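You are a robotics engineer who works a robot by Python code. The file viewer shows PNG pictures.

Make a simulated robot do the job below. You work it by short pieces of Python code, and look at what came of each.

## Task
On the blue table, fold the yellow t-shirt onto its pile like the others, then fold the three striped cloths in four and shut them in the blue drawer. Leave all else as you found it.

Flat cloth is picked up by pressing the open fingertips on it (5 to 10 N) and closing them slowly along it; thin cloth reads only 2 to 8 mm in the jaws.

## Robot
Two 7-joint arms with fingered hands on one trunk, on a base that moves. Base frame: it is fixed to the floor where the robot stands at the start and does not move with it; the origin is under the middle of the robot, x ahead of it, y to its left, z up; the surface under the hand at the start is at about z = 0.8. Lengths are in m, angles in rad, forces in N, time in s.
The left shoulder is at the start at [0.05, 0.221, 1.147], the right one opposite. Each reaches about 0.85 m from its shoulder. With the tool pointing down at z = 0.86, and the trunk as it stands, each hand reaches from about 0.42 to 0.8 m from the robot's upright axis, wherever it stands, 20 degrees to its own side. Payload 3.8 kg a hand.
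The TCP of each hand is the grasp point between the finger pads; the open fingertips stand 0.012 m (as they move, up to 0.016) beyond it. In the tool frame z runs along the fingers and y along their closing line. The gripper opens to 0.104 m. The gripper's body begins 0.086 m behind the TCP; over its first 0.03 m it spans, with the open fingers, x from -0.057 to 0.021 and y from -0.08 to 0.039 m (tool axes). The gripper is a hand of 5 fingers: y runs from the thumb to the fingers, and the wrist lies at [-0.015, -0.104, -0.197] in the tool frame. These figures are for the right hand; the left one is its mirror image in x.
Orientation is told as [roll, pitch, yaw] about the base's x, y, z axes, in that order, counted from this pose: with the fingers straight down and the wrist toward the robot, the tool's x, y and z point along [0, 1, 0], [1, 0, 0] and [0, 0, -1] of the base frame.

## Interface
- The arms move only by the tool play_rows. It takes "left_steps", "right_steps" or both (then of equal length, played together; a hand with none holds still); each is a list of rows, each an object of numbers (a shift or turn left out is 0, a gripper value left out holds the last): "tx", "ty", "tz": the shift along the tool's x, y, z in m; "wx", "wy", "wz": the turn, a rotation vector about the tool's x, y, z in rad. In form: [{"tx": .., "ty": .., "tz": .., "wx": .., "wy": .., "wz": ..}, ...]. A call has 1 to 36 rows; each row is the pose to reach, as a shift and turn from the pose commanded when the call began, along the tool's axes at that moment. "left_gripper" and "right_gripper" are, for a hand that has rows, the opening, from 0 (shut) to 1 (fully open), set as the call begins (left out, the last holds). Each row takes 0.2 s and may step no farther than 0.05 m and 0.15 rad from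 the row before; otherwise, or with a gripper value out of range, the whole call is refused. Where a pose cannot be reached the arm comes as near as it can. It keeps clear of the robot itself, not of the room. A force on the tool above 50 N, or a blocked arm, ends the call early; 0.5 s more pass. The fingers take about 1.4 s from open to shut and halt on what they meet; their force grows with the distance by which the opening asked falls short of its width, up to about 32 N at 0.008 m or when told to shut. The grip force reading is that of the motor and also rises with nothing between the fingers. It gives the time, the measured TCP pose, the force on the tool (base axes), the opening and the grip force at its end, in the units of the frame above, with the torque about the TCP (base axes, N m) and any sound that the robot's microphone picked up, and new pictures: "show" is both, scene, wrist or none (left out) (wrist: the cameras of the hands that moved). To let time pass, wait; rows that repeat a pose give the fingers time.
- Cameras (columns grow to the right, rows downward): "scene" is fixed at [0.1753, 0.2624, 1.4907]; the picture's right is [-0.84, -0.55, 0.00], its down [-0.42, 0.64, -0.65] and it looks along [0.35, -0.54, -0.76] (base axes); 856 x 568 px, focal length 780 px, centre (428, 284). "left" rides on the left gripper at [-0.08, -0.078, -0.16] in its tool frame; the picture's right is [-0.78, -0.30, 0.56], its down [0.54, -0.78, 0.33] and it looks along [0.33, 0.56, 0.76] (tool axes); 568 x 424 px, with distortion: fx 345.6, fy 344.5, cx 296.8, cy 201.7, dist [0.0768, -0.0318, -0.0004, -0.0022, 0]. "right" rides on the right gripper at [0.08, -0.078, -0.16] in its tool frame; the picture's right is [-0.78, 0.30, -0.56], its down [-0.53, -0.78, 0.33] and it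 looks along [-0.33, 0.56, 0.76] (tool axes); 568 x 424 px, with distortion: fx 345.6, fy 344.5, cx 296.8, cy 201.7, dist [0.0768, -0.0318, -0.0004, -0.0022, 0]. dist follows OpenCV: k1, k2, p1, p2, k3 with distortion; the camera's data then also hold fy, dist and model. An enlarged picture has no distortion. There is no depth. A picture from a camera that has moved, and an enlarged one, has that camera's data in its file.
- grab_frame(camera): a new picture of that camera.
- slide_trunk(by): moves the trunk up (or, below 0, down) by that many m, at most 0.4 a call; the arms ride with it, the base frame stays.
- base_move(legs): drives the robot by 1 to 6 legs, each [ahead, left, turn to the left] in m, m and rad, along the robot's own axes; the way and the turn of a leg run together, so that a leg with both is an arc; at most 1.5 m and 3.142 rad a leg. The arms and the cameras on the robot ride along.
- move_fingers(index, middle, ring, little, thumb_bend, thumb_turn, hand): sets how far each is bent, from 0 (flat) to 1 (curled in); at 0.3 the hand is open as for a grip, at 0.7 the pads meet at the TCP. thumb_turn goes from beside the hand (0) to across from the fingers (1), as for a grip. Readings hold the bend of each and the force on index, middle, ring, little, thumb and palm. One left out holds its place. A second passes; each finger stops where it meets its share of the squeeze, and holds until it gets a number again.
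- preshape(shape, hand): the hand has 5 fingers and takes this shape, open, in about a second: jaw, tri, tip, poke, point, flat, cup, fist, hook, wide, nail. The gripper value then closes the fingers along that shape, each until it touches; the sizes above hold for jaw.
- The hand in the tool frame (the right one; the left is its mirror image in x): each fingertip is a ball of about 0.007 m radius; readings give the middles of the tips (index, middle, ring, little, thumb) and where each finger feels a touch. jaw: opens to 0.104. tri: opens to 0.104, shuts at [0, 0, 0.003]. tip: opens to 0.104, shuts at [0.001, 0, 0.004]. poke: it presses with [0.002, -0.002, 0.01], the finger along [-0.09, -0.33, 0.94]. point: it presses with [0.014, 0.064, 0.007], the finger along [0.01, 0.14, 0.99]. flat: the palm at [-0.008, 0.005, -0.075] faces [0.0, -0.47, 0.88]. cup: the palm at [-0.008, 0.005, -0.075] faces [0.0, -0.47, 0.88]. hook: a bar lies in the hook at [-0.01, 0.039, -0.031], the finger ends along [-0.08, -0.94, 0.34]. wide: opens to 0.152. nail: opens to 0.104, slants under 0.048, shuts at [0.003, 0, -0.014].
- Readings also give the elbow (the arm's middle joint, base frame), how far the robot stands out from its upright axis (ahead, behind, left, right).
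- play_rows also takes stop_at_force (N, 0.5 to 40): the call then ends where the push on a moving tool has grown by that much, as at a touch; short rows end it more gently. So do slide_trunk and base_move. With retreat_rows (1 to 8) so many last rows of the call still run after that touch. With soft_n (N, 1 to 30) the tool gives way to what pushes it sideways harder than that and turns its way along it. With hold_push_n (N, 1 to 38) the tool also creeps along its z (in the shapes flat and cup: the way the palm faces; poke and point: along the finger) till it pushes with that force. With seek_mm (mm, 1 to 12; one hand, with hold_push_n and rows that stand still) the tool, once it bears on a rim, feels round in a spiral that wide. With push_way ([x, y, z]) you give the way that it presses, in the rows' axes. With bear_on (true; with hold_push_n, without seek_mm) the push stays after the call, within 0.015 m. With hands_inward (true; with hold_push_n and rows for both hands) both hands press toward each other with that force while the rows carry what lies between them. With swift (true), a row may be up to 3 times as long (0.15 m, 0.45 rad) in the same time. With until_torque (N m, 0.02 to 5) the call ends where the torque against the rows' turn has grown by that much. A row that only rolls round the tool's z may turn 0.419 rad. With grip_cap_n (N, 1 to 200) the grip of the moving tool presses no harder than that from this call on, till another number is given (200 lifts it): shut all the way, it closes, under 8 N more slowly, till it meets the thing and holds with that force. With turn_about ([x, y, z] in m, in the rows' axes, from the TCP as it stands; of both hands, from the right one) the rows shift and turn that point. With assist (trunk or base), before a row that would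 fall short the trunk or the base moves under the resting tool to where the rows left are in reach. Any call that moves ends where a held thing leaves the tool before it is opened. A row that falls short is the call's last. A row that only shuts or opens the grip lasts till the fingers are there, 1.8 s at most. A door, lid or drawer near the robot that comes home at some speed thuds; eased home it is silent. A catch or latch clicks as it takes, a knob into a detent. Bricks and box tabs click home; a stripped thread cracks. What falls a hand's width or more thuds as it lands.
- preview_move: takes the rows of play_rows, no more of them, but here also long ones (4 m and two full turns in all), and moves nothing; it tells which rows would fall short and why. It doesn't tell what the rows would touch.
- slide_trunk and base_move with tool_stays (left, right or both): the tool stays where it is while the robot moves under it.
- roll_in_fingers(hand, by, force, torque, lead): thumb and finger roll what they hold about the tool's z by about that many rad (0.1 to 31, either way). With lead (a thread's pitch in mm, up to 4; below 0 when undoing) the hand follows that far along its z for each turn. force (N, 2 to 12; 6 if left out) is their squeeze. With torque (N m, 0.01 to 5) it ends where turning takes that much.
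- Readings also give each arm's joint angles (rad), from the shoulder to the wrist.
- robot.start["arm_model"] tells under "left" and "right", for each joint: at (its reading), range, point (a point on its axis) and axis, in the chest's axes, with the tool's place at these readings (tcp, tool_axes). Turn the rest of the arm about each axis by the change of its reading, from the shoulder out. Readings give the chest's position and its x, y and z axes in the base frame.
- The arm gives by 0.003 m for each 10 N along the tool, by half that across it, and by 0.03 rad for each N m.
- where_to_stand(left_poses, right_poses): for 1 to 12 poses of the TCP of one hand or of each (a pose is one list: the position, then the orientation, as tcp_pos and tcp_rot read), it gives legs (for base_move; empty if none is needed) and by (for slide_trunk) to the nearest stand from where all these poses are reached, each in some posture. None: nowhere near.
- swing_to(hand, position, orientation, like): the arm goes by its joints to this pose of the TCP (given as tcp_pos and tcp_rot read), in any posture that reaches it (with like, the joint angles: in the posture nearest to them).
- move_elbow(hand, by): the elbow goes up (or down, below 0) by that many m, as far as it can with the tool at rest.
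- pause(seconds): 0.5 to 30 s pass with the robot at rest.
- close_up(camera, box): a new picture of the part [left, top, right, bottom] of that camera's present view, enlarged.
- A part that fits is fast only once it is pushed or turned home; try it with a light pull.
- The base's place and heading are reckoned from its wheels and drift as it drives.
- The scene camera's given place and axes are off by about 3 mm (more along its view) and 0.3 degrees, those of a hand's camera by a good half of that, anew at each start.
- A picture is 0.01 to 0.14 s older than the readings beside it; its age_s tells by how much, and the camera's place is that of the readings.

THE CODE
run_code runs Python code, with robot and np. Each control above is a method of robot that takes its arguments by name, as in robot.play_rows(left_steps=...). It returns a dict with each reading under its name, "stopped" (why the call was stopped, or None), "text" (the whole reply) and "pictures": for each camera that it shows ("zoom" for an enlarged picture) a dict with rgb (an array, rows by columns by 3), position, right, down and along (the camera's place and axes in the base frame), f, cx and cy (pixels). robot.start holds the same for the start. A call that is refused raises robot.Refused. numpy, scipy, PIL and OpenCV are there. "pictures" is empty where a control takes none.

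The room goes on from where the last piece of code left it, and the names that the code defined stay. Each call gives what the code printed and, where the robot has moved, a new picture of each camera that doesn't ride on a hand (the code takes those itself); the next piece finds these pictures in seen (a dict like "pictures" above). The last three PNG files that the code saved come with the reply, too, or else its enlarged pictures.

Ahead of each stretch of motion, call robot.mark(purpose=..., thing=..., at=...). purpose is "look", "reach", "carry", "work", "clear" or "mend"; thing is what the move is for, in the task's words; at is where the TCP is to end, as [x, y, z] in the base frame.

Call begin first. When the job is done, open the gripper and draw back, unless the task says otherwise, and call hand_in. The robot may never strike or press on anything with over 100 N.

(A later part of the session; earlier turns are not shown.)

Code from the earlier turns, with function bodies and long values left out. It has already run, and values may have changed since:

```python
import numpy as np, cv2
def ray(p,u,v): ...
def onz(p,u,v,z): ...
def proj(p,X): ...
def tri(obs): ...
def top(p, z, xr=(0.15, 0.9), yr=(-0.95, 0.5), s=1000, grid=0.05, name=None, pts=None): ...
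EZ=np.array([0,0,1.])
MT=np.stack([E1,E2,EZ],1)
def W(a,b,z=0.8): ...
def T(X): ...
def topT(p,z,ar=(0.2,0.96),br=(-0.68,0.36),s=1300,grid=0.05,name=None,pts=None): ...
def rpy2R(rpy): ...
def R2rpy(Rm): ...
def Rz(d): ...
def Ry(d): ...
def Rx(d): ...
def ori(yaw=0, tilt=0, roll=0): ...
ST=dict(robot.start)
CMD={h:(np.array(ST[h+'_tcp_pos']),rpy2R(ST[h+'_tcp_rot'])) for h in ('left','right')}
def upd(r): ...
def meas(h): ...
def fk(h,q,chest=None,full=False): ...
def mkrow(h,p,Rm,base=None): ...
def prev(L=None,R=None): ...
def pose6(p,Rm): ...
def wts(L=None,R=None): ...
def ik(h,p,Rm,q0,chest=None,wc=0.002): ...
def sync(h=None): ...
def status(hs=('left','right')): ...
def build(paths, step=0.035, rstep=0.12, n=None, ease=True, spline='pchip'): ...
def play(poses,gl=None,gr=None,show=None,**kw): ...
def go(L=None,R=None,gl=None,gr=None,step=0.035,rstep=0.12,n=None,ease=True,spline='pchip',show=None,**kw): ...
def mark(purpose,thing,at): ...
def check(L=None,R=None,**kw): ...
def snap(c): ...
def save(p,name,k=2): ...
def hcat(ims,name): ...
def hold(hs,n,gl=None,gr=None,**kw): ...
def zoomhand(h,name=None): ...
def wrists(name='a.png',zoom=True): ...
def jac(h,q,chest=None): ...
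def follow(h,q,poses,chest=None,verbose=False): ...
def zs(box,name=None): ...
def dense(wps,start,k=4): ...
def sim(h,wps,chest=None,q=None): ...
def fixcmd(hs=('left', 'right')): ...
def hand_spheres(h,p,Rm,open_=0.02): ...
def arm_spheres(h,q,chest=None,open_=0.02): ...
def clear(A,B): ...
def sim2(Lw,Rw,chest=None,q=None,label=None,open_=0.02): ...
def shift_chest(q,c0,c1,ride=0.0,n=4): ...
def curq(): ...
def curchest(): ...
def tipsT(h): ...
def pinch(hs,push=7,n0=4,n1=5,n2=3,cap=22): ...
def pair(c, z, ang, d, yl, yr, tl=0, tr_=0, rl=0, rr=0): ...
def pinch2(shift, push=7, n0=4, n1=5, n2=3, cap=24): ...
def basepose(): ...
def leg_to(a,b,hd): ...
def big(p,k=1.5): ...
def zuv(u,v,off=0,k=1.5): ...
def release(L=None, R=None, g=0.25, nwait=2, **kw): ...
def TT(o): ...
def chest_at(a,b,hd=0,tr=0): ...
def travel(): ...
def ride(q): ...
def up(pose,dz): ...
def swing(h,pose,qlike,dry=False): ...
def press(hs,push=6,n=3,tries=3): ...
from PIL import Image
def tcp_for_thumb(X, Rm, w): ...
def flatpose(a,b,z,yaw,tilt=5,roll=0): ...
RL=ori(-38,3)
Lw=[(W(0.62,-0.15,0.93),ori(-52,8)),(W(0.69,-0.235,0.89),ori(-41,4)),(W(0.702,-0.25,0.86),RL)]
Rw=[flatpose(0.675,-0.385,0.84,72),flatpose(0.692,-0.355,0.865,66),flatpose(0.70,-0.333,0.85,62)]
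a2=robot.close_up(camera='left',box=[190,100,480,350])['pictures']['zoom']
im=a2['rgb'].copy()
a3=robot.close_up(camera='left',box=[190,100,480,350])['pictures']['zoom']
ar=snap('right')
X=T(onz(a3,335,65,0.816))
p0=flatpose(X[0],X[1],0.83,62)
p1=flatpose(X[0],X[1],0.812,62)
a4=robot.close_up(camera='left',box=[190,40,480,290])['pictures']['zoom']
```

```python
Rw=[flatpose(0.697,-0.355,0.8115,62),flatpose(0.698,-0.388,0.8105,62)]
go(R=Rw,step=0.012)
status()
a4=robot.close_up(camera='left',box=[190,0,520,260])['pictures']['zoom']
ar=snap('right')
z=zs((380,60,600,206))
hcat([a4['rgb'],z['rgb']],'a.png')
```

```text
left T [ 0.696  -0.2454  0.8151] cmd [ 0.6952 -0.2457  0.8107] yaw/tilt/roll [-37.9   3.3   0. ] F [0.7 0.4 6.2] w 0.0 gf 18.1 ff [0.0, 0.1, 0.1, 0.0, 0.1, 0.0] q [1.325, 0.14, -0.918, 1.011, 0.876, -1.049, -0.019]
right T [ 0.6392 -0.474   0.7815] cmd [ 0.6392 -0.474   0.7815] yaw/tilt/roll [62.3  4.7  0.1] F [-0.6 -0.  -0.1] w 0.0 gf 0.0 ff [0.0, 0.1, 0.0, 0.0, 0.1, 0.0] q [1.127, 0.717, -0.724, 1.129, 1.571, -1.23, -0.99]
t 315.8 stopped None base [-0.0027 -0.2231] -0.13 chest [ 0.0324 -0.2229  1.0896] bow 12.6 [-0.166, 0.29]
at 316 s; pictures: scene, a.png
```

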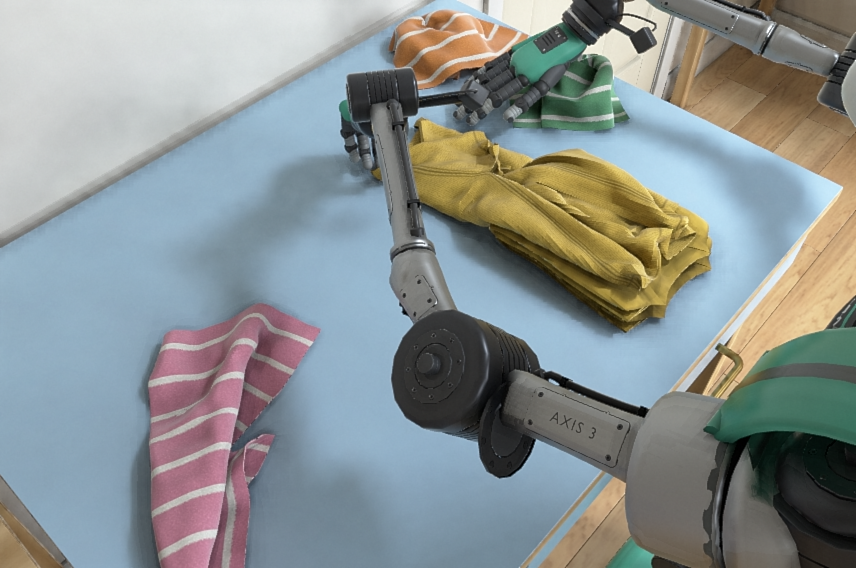

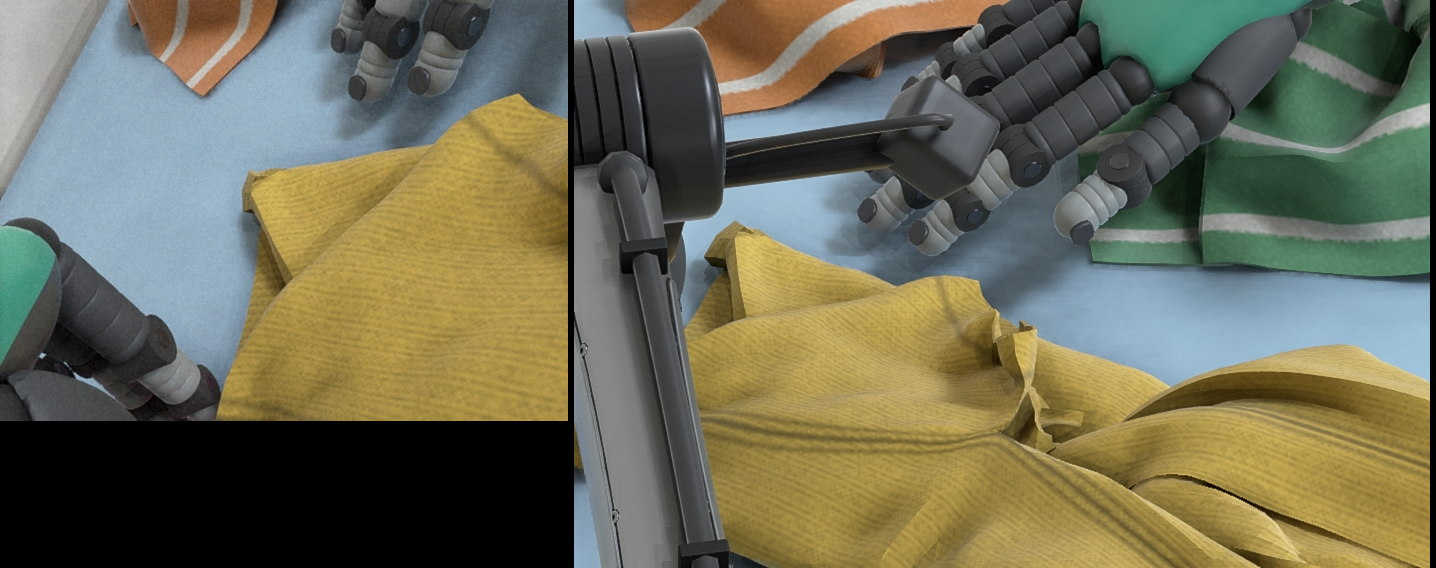

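```python
pL=CMD['left'][0]+EZ*0.006
for yl,tl,rl in [(-38,3,0),(-45,15,-20),(-50,20,-20),(-38,10,-30),(-60,25,-10)]:
  for yr,tr_,rr in [(35,4,5),(45,5,5),(55,5,5),(65,5,3)]:
    sim2([(pL,ori(yl,tl,rl))]*2,[(W(0.69,-0.40,0.87),ori(yr,tr_,rr)),(W(0.697,-0.340,0.813),ori(yr,tr_,rr))],open_=0.03,label=f'L{yl,tl,rl} R{yr,tr_,rr}')
```

```text
L(-38, 3, 0) R(35, 4, 5) l: err 0.000@0 marg 0.54 j2@1 elb [0.34 0.02 0.97] | r: err 0.000@0 marg 0.83 j6@0 elb [ 0.28 -0.62  0.96] |  clear (0.018, 3, 3) @ 1
L(-38, 3, 0) R(45, 5, 5) l: err 0.000@0 marg 0.54 j2@1 elb [0.34 0.02 0.97] | r: err 0.000@1 marg 0.73 j4@1 elb [ 0.28 -0.61  0.96] |  clear (0.013, 3, 3) @ 1
L(-38, 3, 0) R(55, 5, 5) l: err 0.000@0 marg 0.54 j2@1 elb [0.34 0.02 0.97] | r: err 0.000@1 marg 0.56 j4@1 elb [ 0.29 -0.61  0.97] |  clear (0.009, 3, 3) @ 1
L(-38, 3, 0) R(65, 5, 3) l: err 0.000@0 marg 0.54 j2@1 elb [0.34 0.02 0.97] | r: err 0.000@1 marg 0.40 j4@1 elb [ 0.29 -0.6   0.97] |  clear (0.006, 3, 3) @ 1
L(-45, 15, -20) R(35, 4, 5) l: err 0.000@0 marg 0.49 j4@1 elb [0.33 0.02 0.95] | r: err 0.000@0 marg 0.83 j6@0 elb [ 0.28 -0.62  0.96] |  clear (0.031, 3, 3) @ 1
L(-45, 15, -20) R(45, 5, 5) l: err 0.000@0 marg 0.49 j4@1 elb [0.33 0.02 0.95] | r: err 0.000@1 marg 0.73 j4@1 elb [ 0.28 -0.61  0.96] |  clear (0.026, 3, 3) @ 1
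L(-45, 15, -20) R(55, 5, 5) l: err 0.000@0 marg 0.49 j4@1 elb [0.33 0.02 0.95] | r: err 0.000@1 marg 0.56 j4@1 elb [ 0.29 -0.61  0.97] |  clear (0.022, 3, 3) @ 1
L(-45, 15, -20) R(65, 5, 3) l: err 0.000@0 marg 0.49 j4@1 elb [0.33 0.02 0.95] | r: err 0.000@1 marg 0.40 j4@1 elb [ 0.29 -0.6   0.97] |  clear (0.019, 3, 3) @ 1
L(-50, 20, -20) R(35, 4, 5) l: err 0.000@0 marg 0.40 j4@1 elb [0.33 0.02 0.95] | r: err 0.000@0 marg 0.83 j6@0 elb [ 0.28 -0.62  0.96] |  clear (0.032, 3, 3) @ 1
L(-50, 20, -20) R(45, 5, 5) l: err 0.000@0 marg 0.40 j4@1 elb [0.33 0.02 0.95] | r: err 0.000@1 marg 0.73 j4@1 elb [ 0.28 -0.61  0.96] |  clear (0.027, 3, 3) @ 1
L(-50, 20, -20) R(55, 5, 5) l: err 0.000@0 marg 0.40 j4@1 elb [0.33 0.02 0.95] | r: err 0.000@1 marg 0.56 j4@1 elb [ 0.29 -0.61  0.97] |  clear (0.023, 3, 3) @ 1
L(-50, 20, -20) R(65, 5, 3) l: err 0.000@0 marg 0.40 j4@1 elb [0.33 0.02 0.95] | r: err 0.000@1 marg 0.40 j4@1 elb [ 0.29 -0.6   0.97] |  clear (0.019, 3, 3) @ 1
L(-38, 10, -30) R(35, 4, 5) l: err 0.000@0 marg 0.34 j4@1 elb [0.34 0.01 0.96] | r: err 0.000@0 marg 0.83 j6@0 elb [ 0.28 -0.62  0.96] |  clear (0.036, 3, 3) @ 1
L(-38, 10, -30) R(45, 5, 5) l: err 0.000@0 marg 0.34 j4@1 elb [0.34 0.01 0.96] | r: err 0.000@1 marg 0.73 j4@1 elb [ 0.28 -0.61  0.96] |  clear (0.032, 3, 3) @ 1
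L(-38, 10, -30) R(55, 5, 5) l: err 0.000@0 marg 0.34 j4@1 elb [0.34 0.01 0.96] | r: err 0.000@1 marg 0.56 j4@1 elb [ 0.29 -0.61  0.97] |  clear (0.028, 3, 3) @ 1
L(-38, 10, -30) R(65, 5, 3) l: err 0.000@0 marg 0.34 j4@1 elb [0.34 0.01 0.96] | r: err 0.000@1 marg 0.40 j4@1 elb [ 0.29 -0.6   0.97] |  clear (0.026, 3, 3) @ 1
L(-60, 25, -10) R(35, 4, 5) l: err 0.000@0 marg 0.45 j4@1 elb [0.33 0.03 0.95] | r: err 0.000@0 marg 0.83 j6@0 elb [ 0.28 -0.62  0.96] |  clear (0.032, 3, 3) @ 1
L(-60, 25, -10) R(45, 5, 5) l: err 0.000@0 marg 0.45 j4@1 elb [0.33 0.03 0.95] | r: err 0.000@1 marg 0.73 j4@1 elb [ 0.28 -0.61  0.96] |  clear (0.026, 3, 3) @ 1
L(-60, 25, -10) R(55, 5, 5) l: err 0.000@0 marg 0.45 j4@1 elb [0.33 0.03 0.95] | r: err 0.000@1 marg 0.56 j4@1 elb [ 0.29 -0.61  0.97] |  clear (0.021, 3, 3) @ 1
L(-60, 25, -10) R(65, 5, 3) l: err 0.000@0 marg 0.45 j4@1 elb [0.33 0.03 0.95] | r: err 0.000@1 marg 0.40 j4@1 elb [ 0.29 -0.6   0.97] |  clear (0.016, 3, 3) @ 1
at 316 s; pictures: none, as the robot has not moved
```

```python
RL2=ori(-42,12,-18); RR=ori(42,4,4)
pL=meas('left')[0] if False else W(0.696,-0.2455,0.8205)
mark('reach','yellow t-shirt, right shoulder corner',W(0.697,-0.340,0.813))
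go(L=[(W(0.696,-0.2455,0.818),ori(-40,7,-8)),(pL,RL2)],R=[(W(0.65,-0.46,0.83),ori(56,4)),(W(0.685,-0.39,0.875),RR)],step=0.03)
upd(robot.preshape(shape='jaw',hand='right')); sync()
go(R=[(W(0.696,-0.343,0.858),RR)],gr=0.33,n=4)
status(); print(tipsT('right'))
a2=robot.close_up(camera='right',box=[110,100,400,350])['pictures']['zoom']
im=a2['rgb'].copy()
for X in list(tipsT('right')[[0,1,2,4]]):
    X=W(X[0],X[1],0.812); uv=proj(a2,X); cv2.circle(im,(int(uv[0]),int(uv[1])),5,(255,0,0),1)
a3=robot.close_up(camera='left',box=[190,60,480,310])['pictures']['zoom']
hcat([cv2.resize(im,None,fx=1.5,fy=1.5,interpolation=cv2.INTER_CUBIC),cv2.resize(a3['rgb'],None,fx=1.5,fy=1.5,interpolation=cv2.INTER_CUBIC)],'m1.png')
```

```text
left T [ 0.6968 -0.2451  0.8209] cmd [ 0.6968 -0.2451  0.8209] yaw/tilt/roll [-41.7  12.  -18. ] F [0.1 0.2 0.4] w 0.0 gf 17.9 ff [0.0, 0.0, 0.1, 0.1, 0.1, 0.0] q [1.262, 0.136, -0.702, 0.867, 1.248, -1.004, -0.374]
right T [ 0.6969 -0.3428  0.8576] cmd [ 0.696 -0.343  0.858] yaw/tilt/roll [41.9  4.   4.1] F [-0.8 -0.3  0.3] w 0.0407 gf 0.7 ff [0.0, 0.1, 0.1, 0.0, 0.0, 0.0] q [1.351, 0.471, -0.857, 1.117, 1.26, -1.143, -0.304]
t 320.0 stopped None base [-0.0027 -0.2231] -0.13 chest [ 0.0328 -0.2232  1.09  ] bow 12.6 [-0.166, 0.29]
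[[ 0.71   -0.3233  0.8564]
 [ 0.7253 -0.3318  0.8549]
 [ 0.7358 -0.3462  0.8568]
 [ 0.7457 -0.3576  0.8687]
 [ 0.6762 -0.3614  0.8538]]
at 320 s; pictures: scene, m1.png
```

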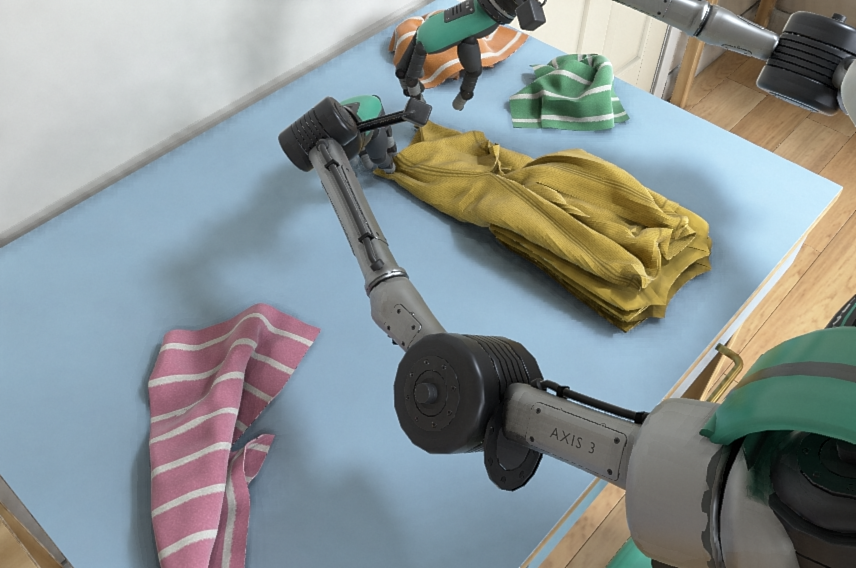

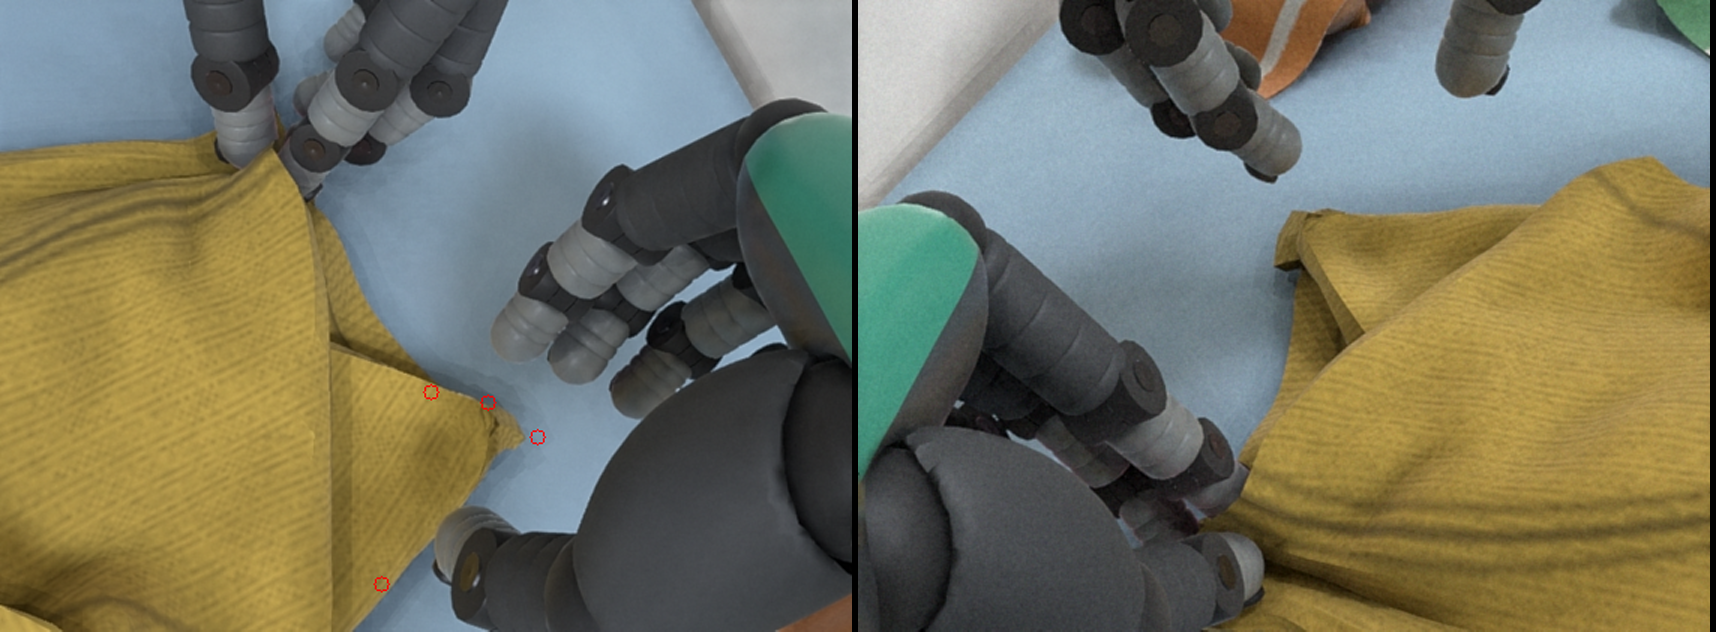

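```python
go(R=[(W(0.698,-0.338,0.83),RR),(W(0.698,-0.337,0.815),RR)],step=0.016)
hold(['right'],4,hold_push_n=7); status(['right'])
if ST['right_wrist_force'][2]<5:
    hold(['right'],3,hold_push_n=7); status(['right'])
pinch2({'right':-0.004},push=7,n0=0,cap=18)
print(ST['right_fingertips'])
wrists('a.png',True)
```

```text
right T [ 0.6987 -0.3365  0.8118] cmd [ 0.6987 -0.3365  0.8118] yaw/tilt/roll [42.   3.9  4.1] F [-0.7 -1.1  6.4] w 0.035 gf 0.1 ff [0.0, 0.0, 0.0, 0.0, 0.0, 0.0] q [1.307, 0.449, -0.899, 1.065, 1.267, -1.052, -0.344]
t 322.7 stopped None base [-0.0027 -0.2231] -0.13 chest [ 0.0324 -0.2231  1.0895] bow 12.6 [-0.166, 0.29]
  widths [0.003]
right T [ 0.6956 -0.3386  0.8122] cmd [ 0.6956 -0.3386  0.8122] yaw/tilt/roll [42.   4.3  3.9] F [-0.3 -0.4  6.5] w 0.0 gf 18.0 ff [0.0, 0.1, 0.1, 0.1, 0.0, 0.0] q [1.295, 0.466, -0.895, 1.096, 1.265, -1.049, -0.335]
t 325.2 stopped None base [-0.0027 -0.2231] -0.13 chest [ 0.0323 -0.223   1.0894] bow 12.6 [-0.166, 0.29]
[[0.0085, 0.002, 0.0039], [-0.0108, 0.0027, 0.0068], [-0.0287, 0.0002, 0.0012], [-0.0423, 0.0014, -0.0127], [0.0009, -0.012, 0.0038]]
at 326 s; pictures: scene, a.png
```

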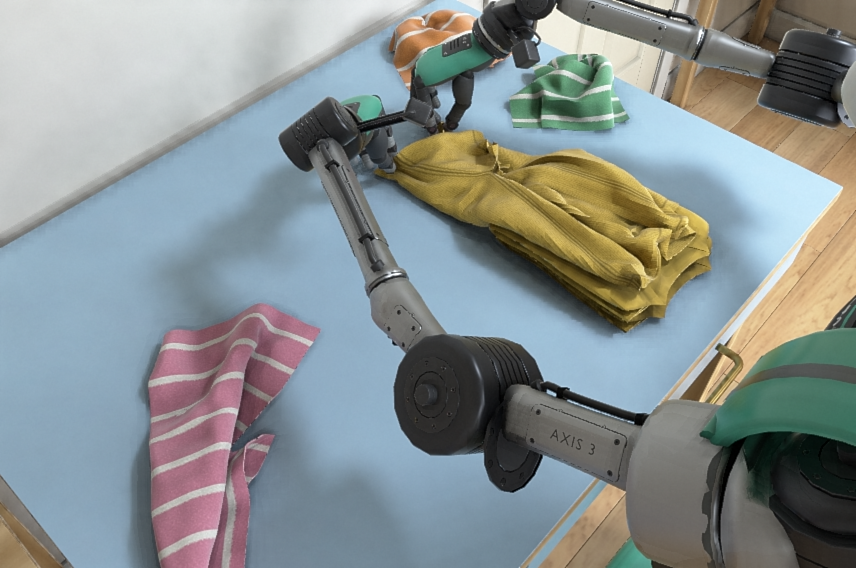

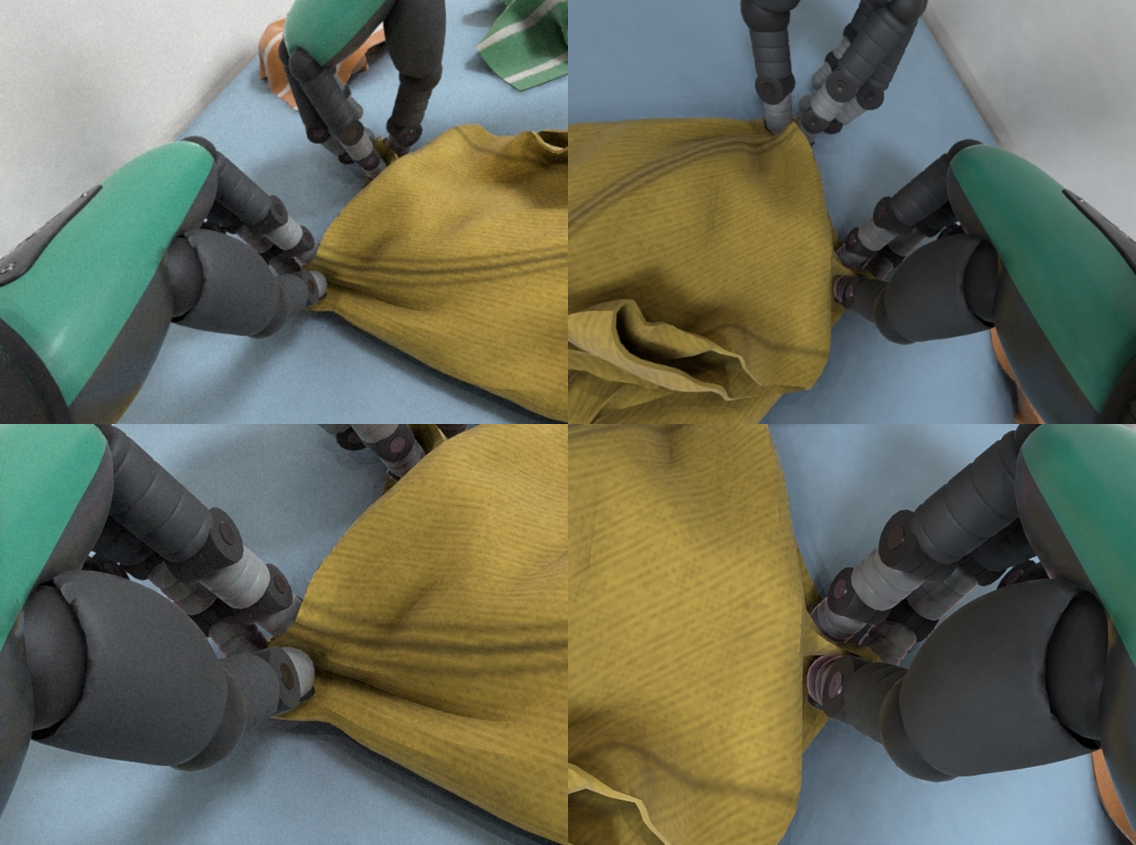

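```python
def neck(a,bc,z,d=0.098,yaw=43,tilt=8,roll=15): return (W(a,bc+d/2,z),ori(-yaw,tilt,-roll)),(W(a,bc-d/2,z),ori(yaw,tilt,roll))
A=[((W(0.697,-0.2465,0.85),ori(-42,11,-17)),(W(0.696,-0.340,0.85),ori(42,6,8))),neck(0.688,-0.30,0.915,0.096),neck(0.645,-0.308,0.985),neck(0.58,-0.316,1.018)]
B=[neck(0.46,-0.316,1.018),neck(0.40,-0.322,0.99,tilt=4),neck(0.368,-0.326,0.95,tilt=0),neck(0.36,-0.328,0.92,tilt=-4)]
q2=sim2([x[0] for x in A],[x[1] for x in A],open_=0.0)
sim2([x[0] for x in B],[x[1] for x in B],chest=chest_at(-0.1227,-0.2231,0,-0.06),q=q2,open_=0.025)
mark('work','yellow t-shirt, last fold',W(0.36,-0.328,0.92))
go(L=[x[0] for x in A],R=[x[1] for x in A],step=0.028)
status()
wrists('a.png',False)
```

```text
l: err 0.000@1 marg 0.54 j2@0 elb [0.34 0.02 0.97] | r: err 0.000@1 marg 0.61 j6@3 elb [ 0.32 -0.56  0.98] |  clear (0.038, 3, 3) @ 0
 l: err 0.000@1 marg 0.49 j6@3 elb [0.2  0.08 0.95] | r: err 0.000@1 marg 0.54 j4@3 elb [ 0.1  -0.68  0.99] |  clear (0.022, 3, 3) @ 3
left T [ 0.5802 -0.2661  1.0178] cmd [ 0.58  -0.267  1.018] yaw/tilt/roll [-43.4   7.8 -15.1] F [ 0.2 -0.5 -0.1] w 0.0 gf 18.2 ff [0.0, 0.0, 0.0, 0.1, 0.1, 0.0] q [1.419, 0.288, -0.717, 1.529, 1.178, -1.422, 0.246]
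right T [ 0.5811 -0.3638  1.018 ] cmd [ 0.58  -0.365  1.018] yaw/tilt/roll [42.6  7.9 14.7] F [-0.7 -0.1 -0.4] w 0.0 gf 18.1 ff [0.1, 0.0, 0.1, 0.1, 0.0, 0.0] q [1.374, 0.763, -0.651, 1.611, 1.543, -1.408, 0.003]
t 328.9 stopped None base [-0.0027 -0.2231] -0.13 chest [ 0.0335 -0.223   1.0892] bow 12.7 [-0.166, 0.29]
at 329 s; pictures: scene, a.png
```

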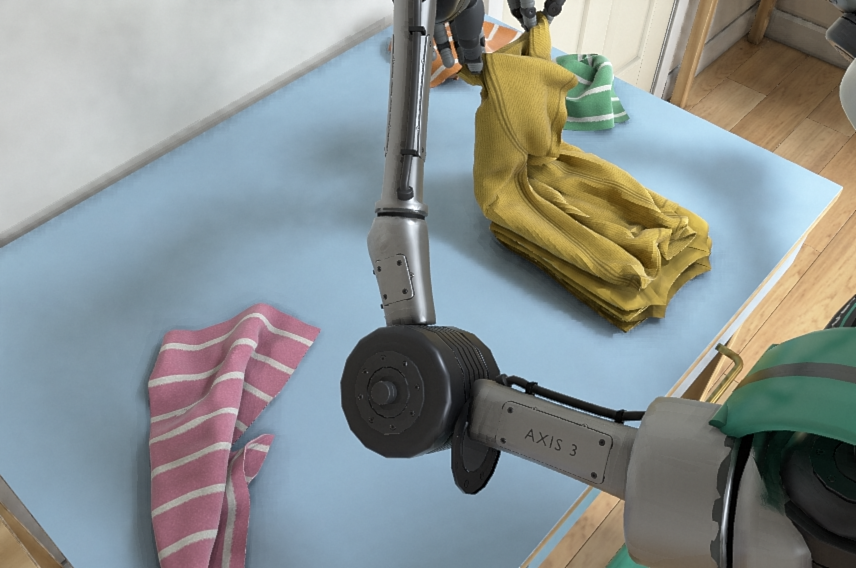

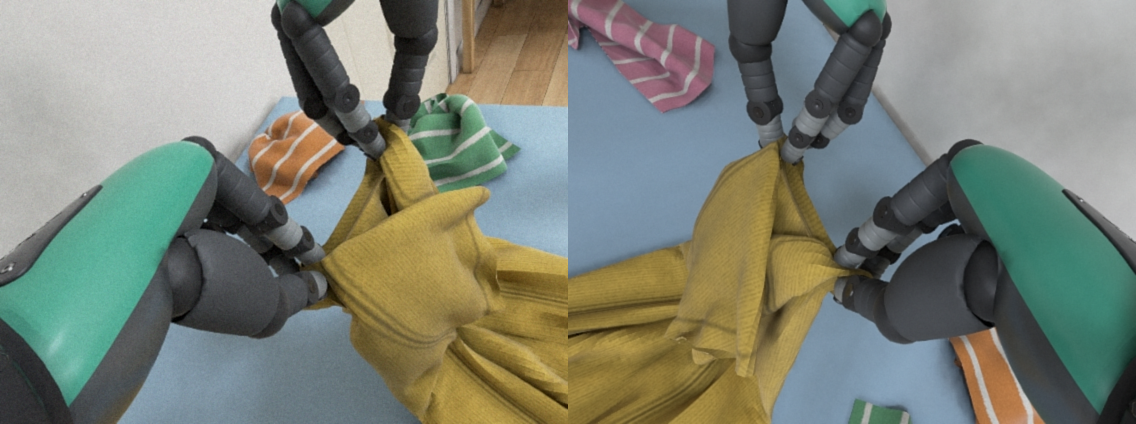

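```python
leg=leg_to(-0.1227,-0.2231,0); print(leg)
upd(robot.base_move(legs=[leg])); sync(); status()
B=[neck(0.40,-0.322,0.992,tilt=4),neck(0.368,-0.326,0.955,tilt=0),neck(0.357,-0.328,0.925,tilt=-4)]
go(L=[x[0] for x in B],R=[x[1] for x in B],step=0.022)
status()
wrists('a.png',False)
z=zs((440,60,760,340),'m1.png')
```

```text
[-0.11998364017900519, -9.608093940394817e-05, 0.00232105643454153]
left T [ 0.4581 -0.2642  1.0169] cmd [ 0.4581 -0.2642  1.0169] yaw/tilt/roll [-43.2   7.7 -15.2] F [ 0.5 -0.1 -0.2] w 0.0 gf 17.4 ff [0.0, 0.0, 0.0, 0.0, 0.0, 0.0] q [1.419, 0.286, -0.717, 1.525, 1.178, -1.422, 0.244]
right T [ 0.4589 -0.3613  1.0173] cmd [ 0.4589 -0.3613  1.0173] yaw/tilt/roll [42.8  7.8 15.3] F [-0.4 -0.5 -0.4] w 0.0 gf 18.8 ff [0.1, 0.1, 0.0, 0.0, 0.1, 0.0] q [1.37, 0.763, -0.649, 1.609, 1.548, -1.408, 0.005]
t 331.1 stopped None base [-0.1244 -0.2233] 0.5 chest [-0.089  -0.2231  1.0892] bow 12.7 [-0.166, 0.291]
left T [ 0.3564 -0.2795  0.9251] cmd [ 0.357 -0.279  0.925] yaw/tilt/roll [-43.   -3.9 -15. ] F [-0.2 -0.7  0.2] w 0.0 gf 17.7 ff [0.0, 0.1, 0.0, 0.1, 0.0, 0.0] q [1.239, 0.346, -0.845, 1.843, 1.098, -1.527, 0.497]
right T [ 0.3564 -0.3768  0.9251] cmd [ 0.357 -0.377  0.925] yaw/tilt/roll [43.1 -3.9 15.2] F [-1.  -0.3 -0.5] w 0.0 gf 18.1 ff [0.0, 0.0, 0.0, 0.1, 0.0, 0.1] q [1.103, 1.002, -0.642, 1.991, 1.555, -1.398, 0.154]
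t 333.6 stopped None base [-0.1243 -0.2233] 0.5 chest [-0.0894 -0.2232  1.0891] bow 12.7 [-0.166, 0.291]
at 334 s; pictures: scene, a.png, m1.png
```

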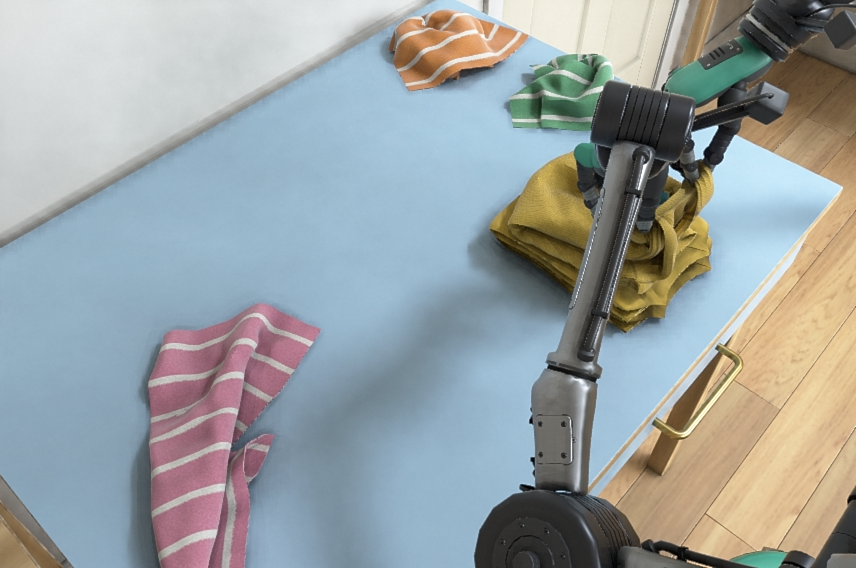

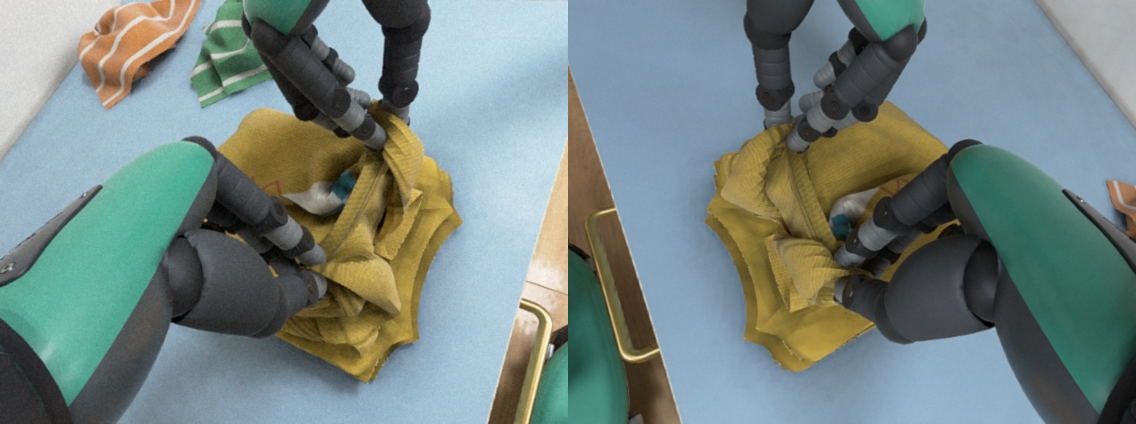

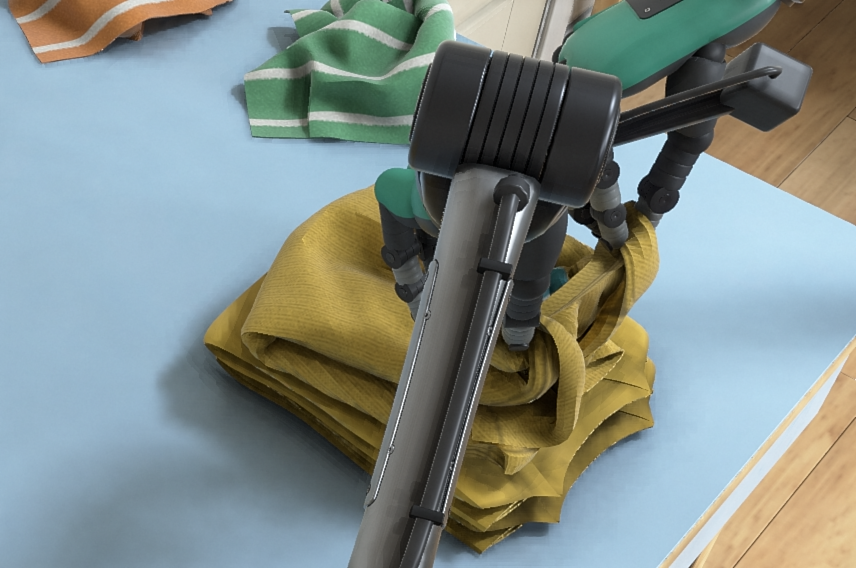

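```python
al=robot.close_up(camera='left',box=[190,80,490,390])['pictures']['zoom']
ar=robot.close_up(camera='right',box=[110,80,410,390])['pictures']['zoom']
ims=[topT(p_,0.885,(0.26,0.56),(-0.46,-0.18),2000,grid=0.02) for p_ in (z,al,ar)]
hcat(ims,'m2.png')
hcat([cv2.resize(x['rgb'],None,fx=1.5,fy=1.5,interpolation=cv2.INTER_CUBIC) for x in (al,ar)],'m3.png')
print(al['rgb'].shape)
pl=snap('left');pr=snap('right')
print('print',TT([(pl,345,183),(pr,840-568,225)]))
print('fold corner L',TT([(z,245,345),(pr,890-568,103)]))
```

```text
(421, 568, 3)
print (array([ 0.3663, -0.3442,  0.901 ]), array([0.0012, 0.0012]))
fold corner L (array([ 0.4858, -0.2332,  0.8549]), array([0.0048, 0.0048]))
at 334 s; pictures: m2.png, m3.png
```

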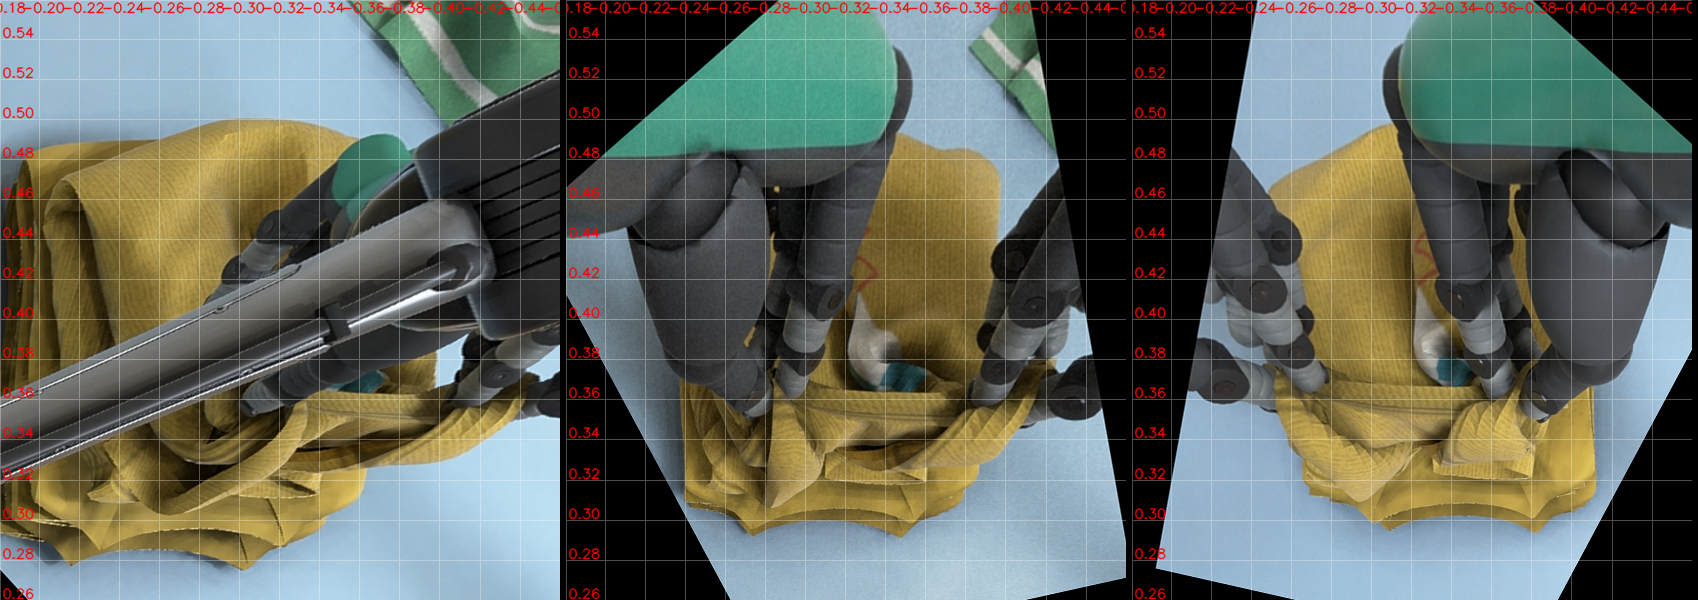

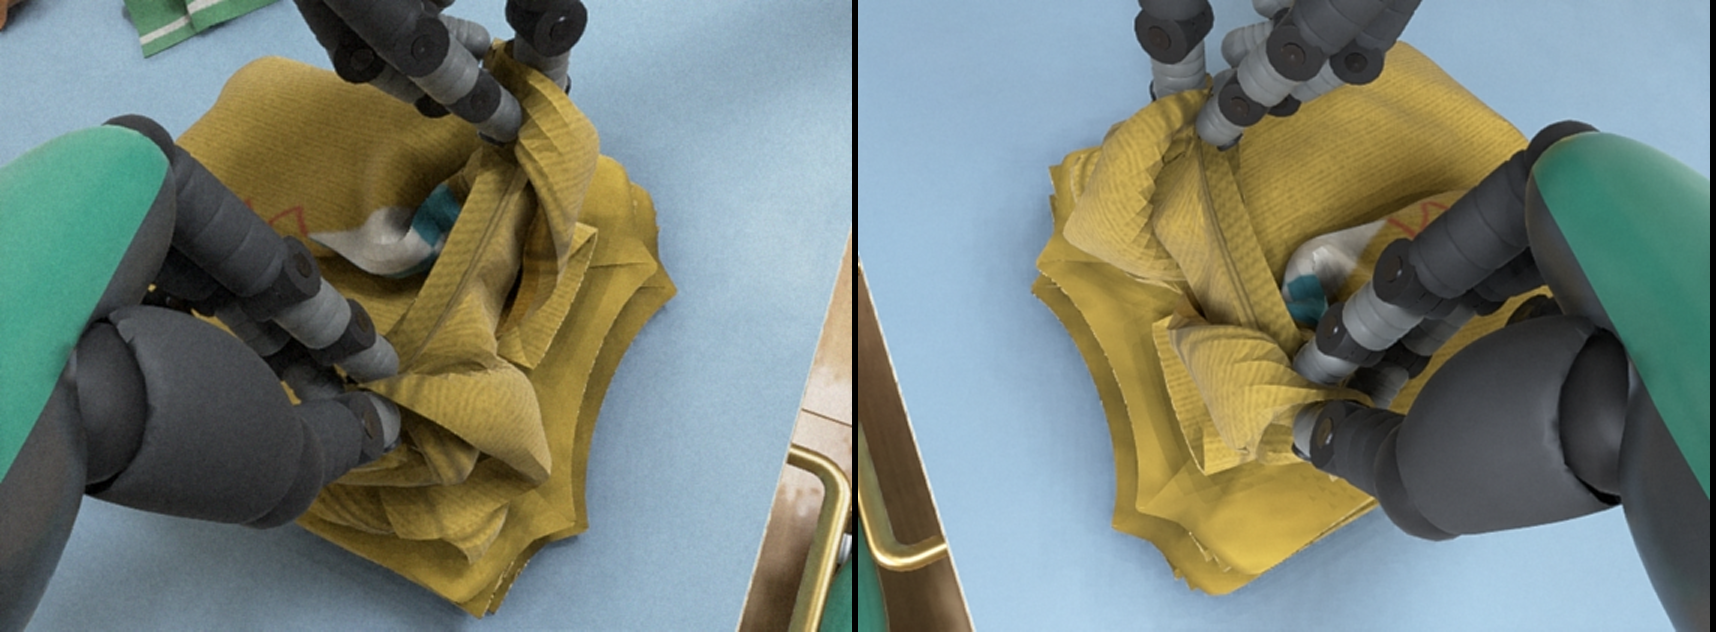

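```python
B=[neck(0.335,-0.328,0.922,tilt=-8),neck(0.312,-0.328,0.908,tilt=-12)]
sim2([x[0] for x in B],[x[1] for x in B],open_=0.025)
check(L=[x[0] for x in B],R=[x[1] for x in B])
mark('work','yellow t-shirt, last fold',W(0.312,-0.328,0.908))
go(L=[x[0] for x in B],R=[x[1] for x in B],step=0.015)
status()
al=robot.close_up(camera='left',box=[150,60,490,390])['pictures']['zoom']
ar=robot.close_up(camera='right',box=[110,60,450,390])['pictures']['zoom']
hcat([cv2.resize(x['rgb'],None,fx=1.5,fy=1.5,interpolation=cv2.INTER_CUBIC) for x in (al,ar)],'m3.png')
z=zs((440,100,780,340),'m1.png')
```

```text
l: err 0.000@1 marg 0.36 j6@1 elb [0.2  0.07 0.95] | r: err 0.000@1 marg 0.42 j4@1 elb [ 0.1  -0.68  0.99] |  clear (0.016, 3, 3) @ 1
3 rows; every row is in reach
left T [ 0.3118 -0.2792  0.9086] cmd [ 0.312 -0.279  0.908] yaw/tilt/roll [-42.9 -11.9 -14.9] F [ 0.1 -0.7  0.5] w 0.0 gf 17.4 ff [0.0, 0.1, 0.1, 0.1, 0.0, 0.0] q [1.232, 0.33, -0.894, 1.908, 1.119, -1.646, 0.613]
right T [ 0.3114 -0.377   0.9083] cmd [ 0.312 -0.377  0.908] yaw/tilt/roll [ 42.7 -12.2  14.9] F [-1.2  0.1 -1.1] w 0.0 gf 18.3 ff [0.0, 0.1, 0.0, 0.0, 0.0, 0.1] q [1.094, 1.037, -0.679, 2.101, 1.548, -1.492, 0.272]
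t 335.1 stopped None base [-0.1242 -0.2233] 0.5 chest [-0.0894 -0.2231  1.0891] bow 12.7 [-0.166, 0.291]
at 335 s; pictures: scene, m3.png, m1.png
```

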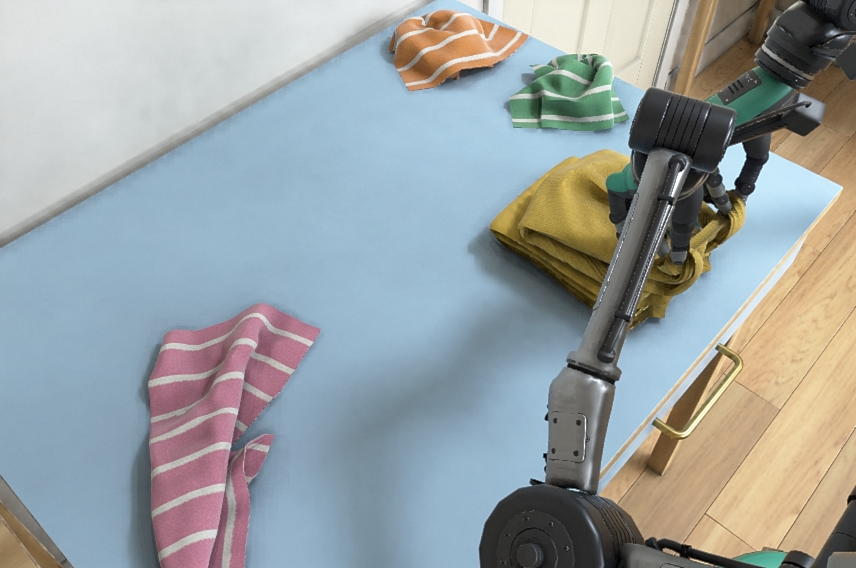

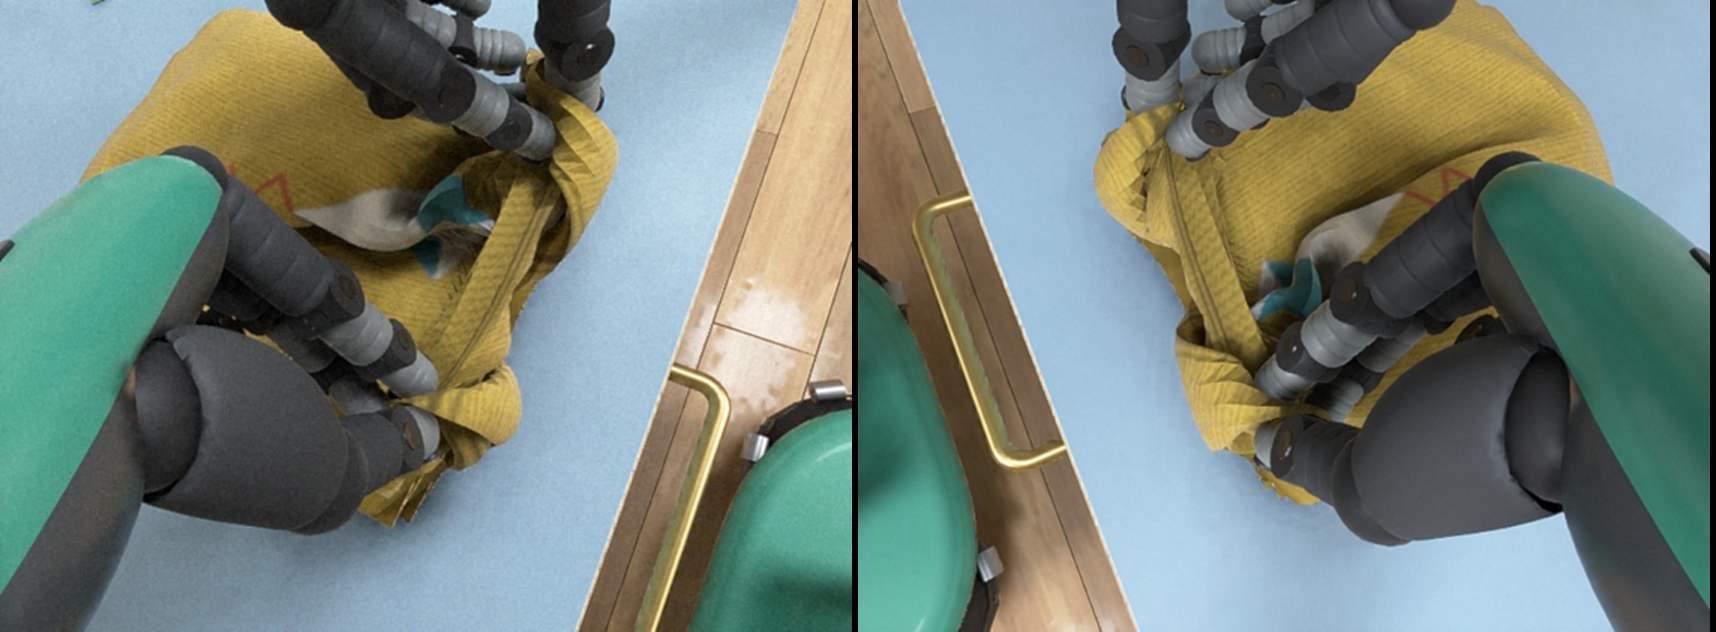

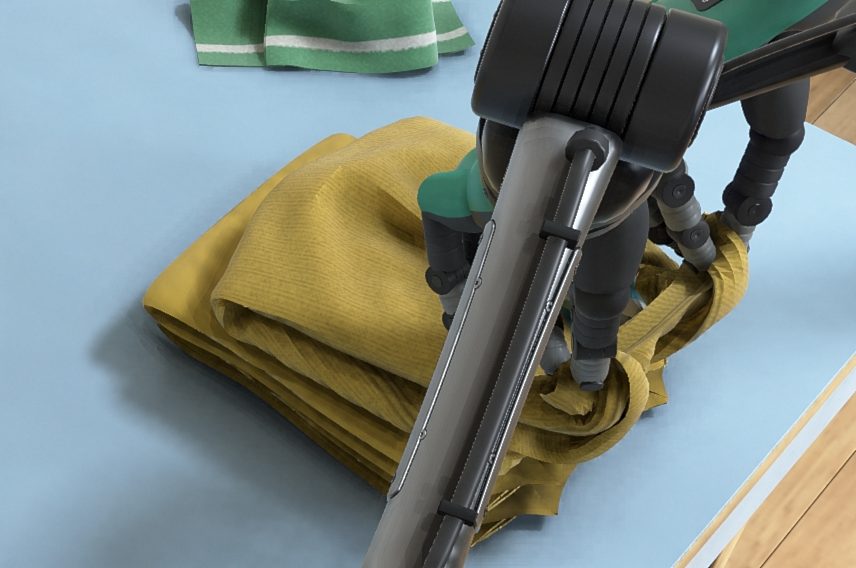

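```python
def neck2(a,z,phi,bc=-0.328,d=0.098):
    l,r=neck(a,bc,z,d,tilt=4); Q=MT@Ry(-phi)@MT.T
    return (l[0],Q@l[1]),(r[0],Q@r[1])
A=[neck2(0.35,0.955,-5),neck2(0.44,1.0,5),neck2(0.52,1.005,10),neck2(0.56,0.985,15)]
B=[neck2(0.50,0.985,28),neck2(0.44,0.965,38),neck2(0.405,0.935,42)]
sim2([x[0] for x in A+B],[x[1] for x in A+B],open_=0.02)
check(L=[x[0] for x in A+B],R=[x[1] for x in A+B])
```

```text
l: err 0.000@4 marg 0.34 j4@6 elb [0.14 0.13 0.91] | r: err 0.000@6 marg 0.23 j4@6 elb [ 0.13 -0.66  0.98] |  clear (0.032, 3, 3) @ 0
15 rows; every row is in reach
at 335 s; pictures: scene
```

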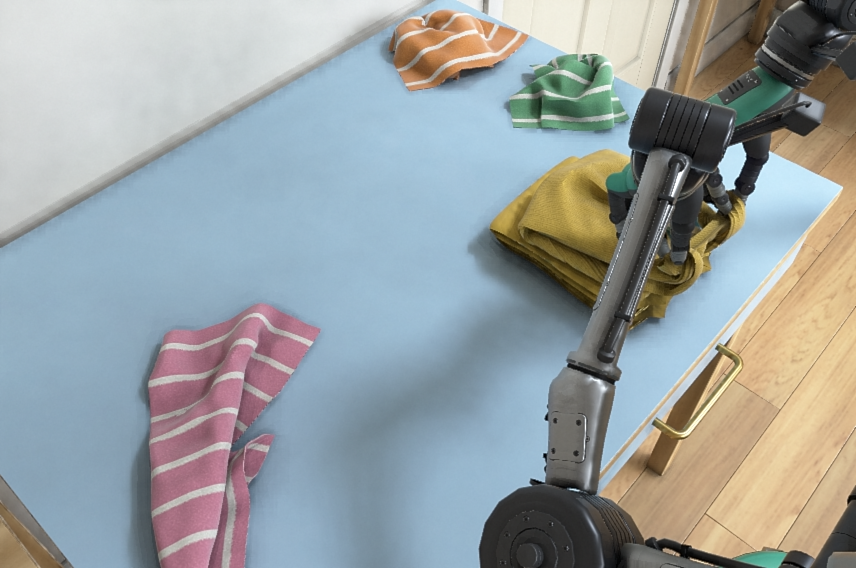

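```python
mark('mend','yellow t-shirt, last fold',W(0.56,-0.328,0.985))
go(L=[x[0] for x in A],R=[x[1] for x in A],step=0.028)
status()
wrists('a.png',False)
z=zs((420,40,780,340),'m1.png')
```

```text
left T [ 0.5592 -0.2791  0.9865] cmd [ 0.56  -0.279  0.985] yaw/tilt/roll [-44.9  15.   -4.6] F [ 0.2 -0.5  0.1] w 0.0 gf 18.3 ff [0.0, 0.0, 0.0, 0.1, 0.0, 0.1] q [1.468, 0.148, -0.763, 1.168, 1.042, -1.166, -0.058]
right T [ 0.5593 -0.3781  0.9872] cmd [ 0.56  -0.377  0.985] yaw/tilt/roll [44.6 14.9  4.4] F [-0.2  0.3  0.4] w 0.0 gf 18.2 ff [0.0, 0.0, 0.1, 0.0, 0.0, 0.1] q [1.407, 0.628, -0.691, 1.302, 1.414, -1.227, -0.326]
t 338.6 stopped None base [-0.1242 -0.2233] 0.5 chest [-0.0893 -0.2231  1.089 ] bow 12.7 [-0.166, 0.291]
at 339 s; pictures: scene, a.png, m1.png
```

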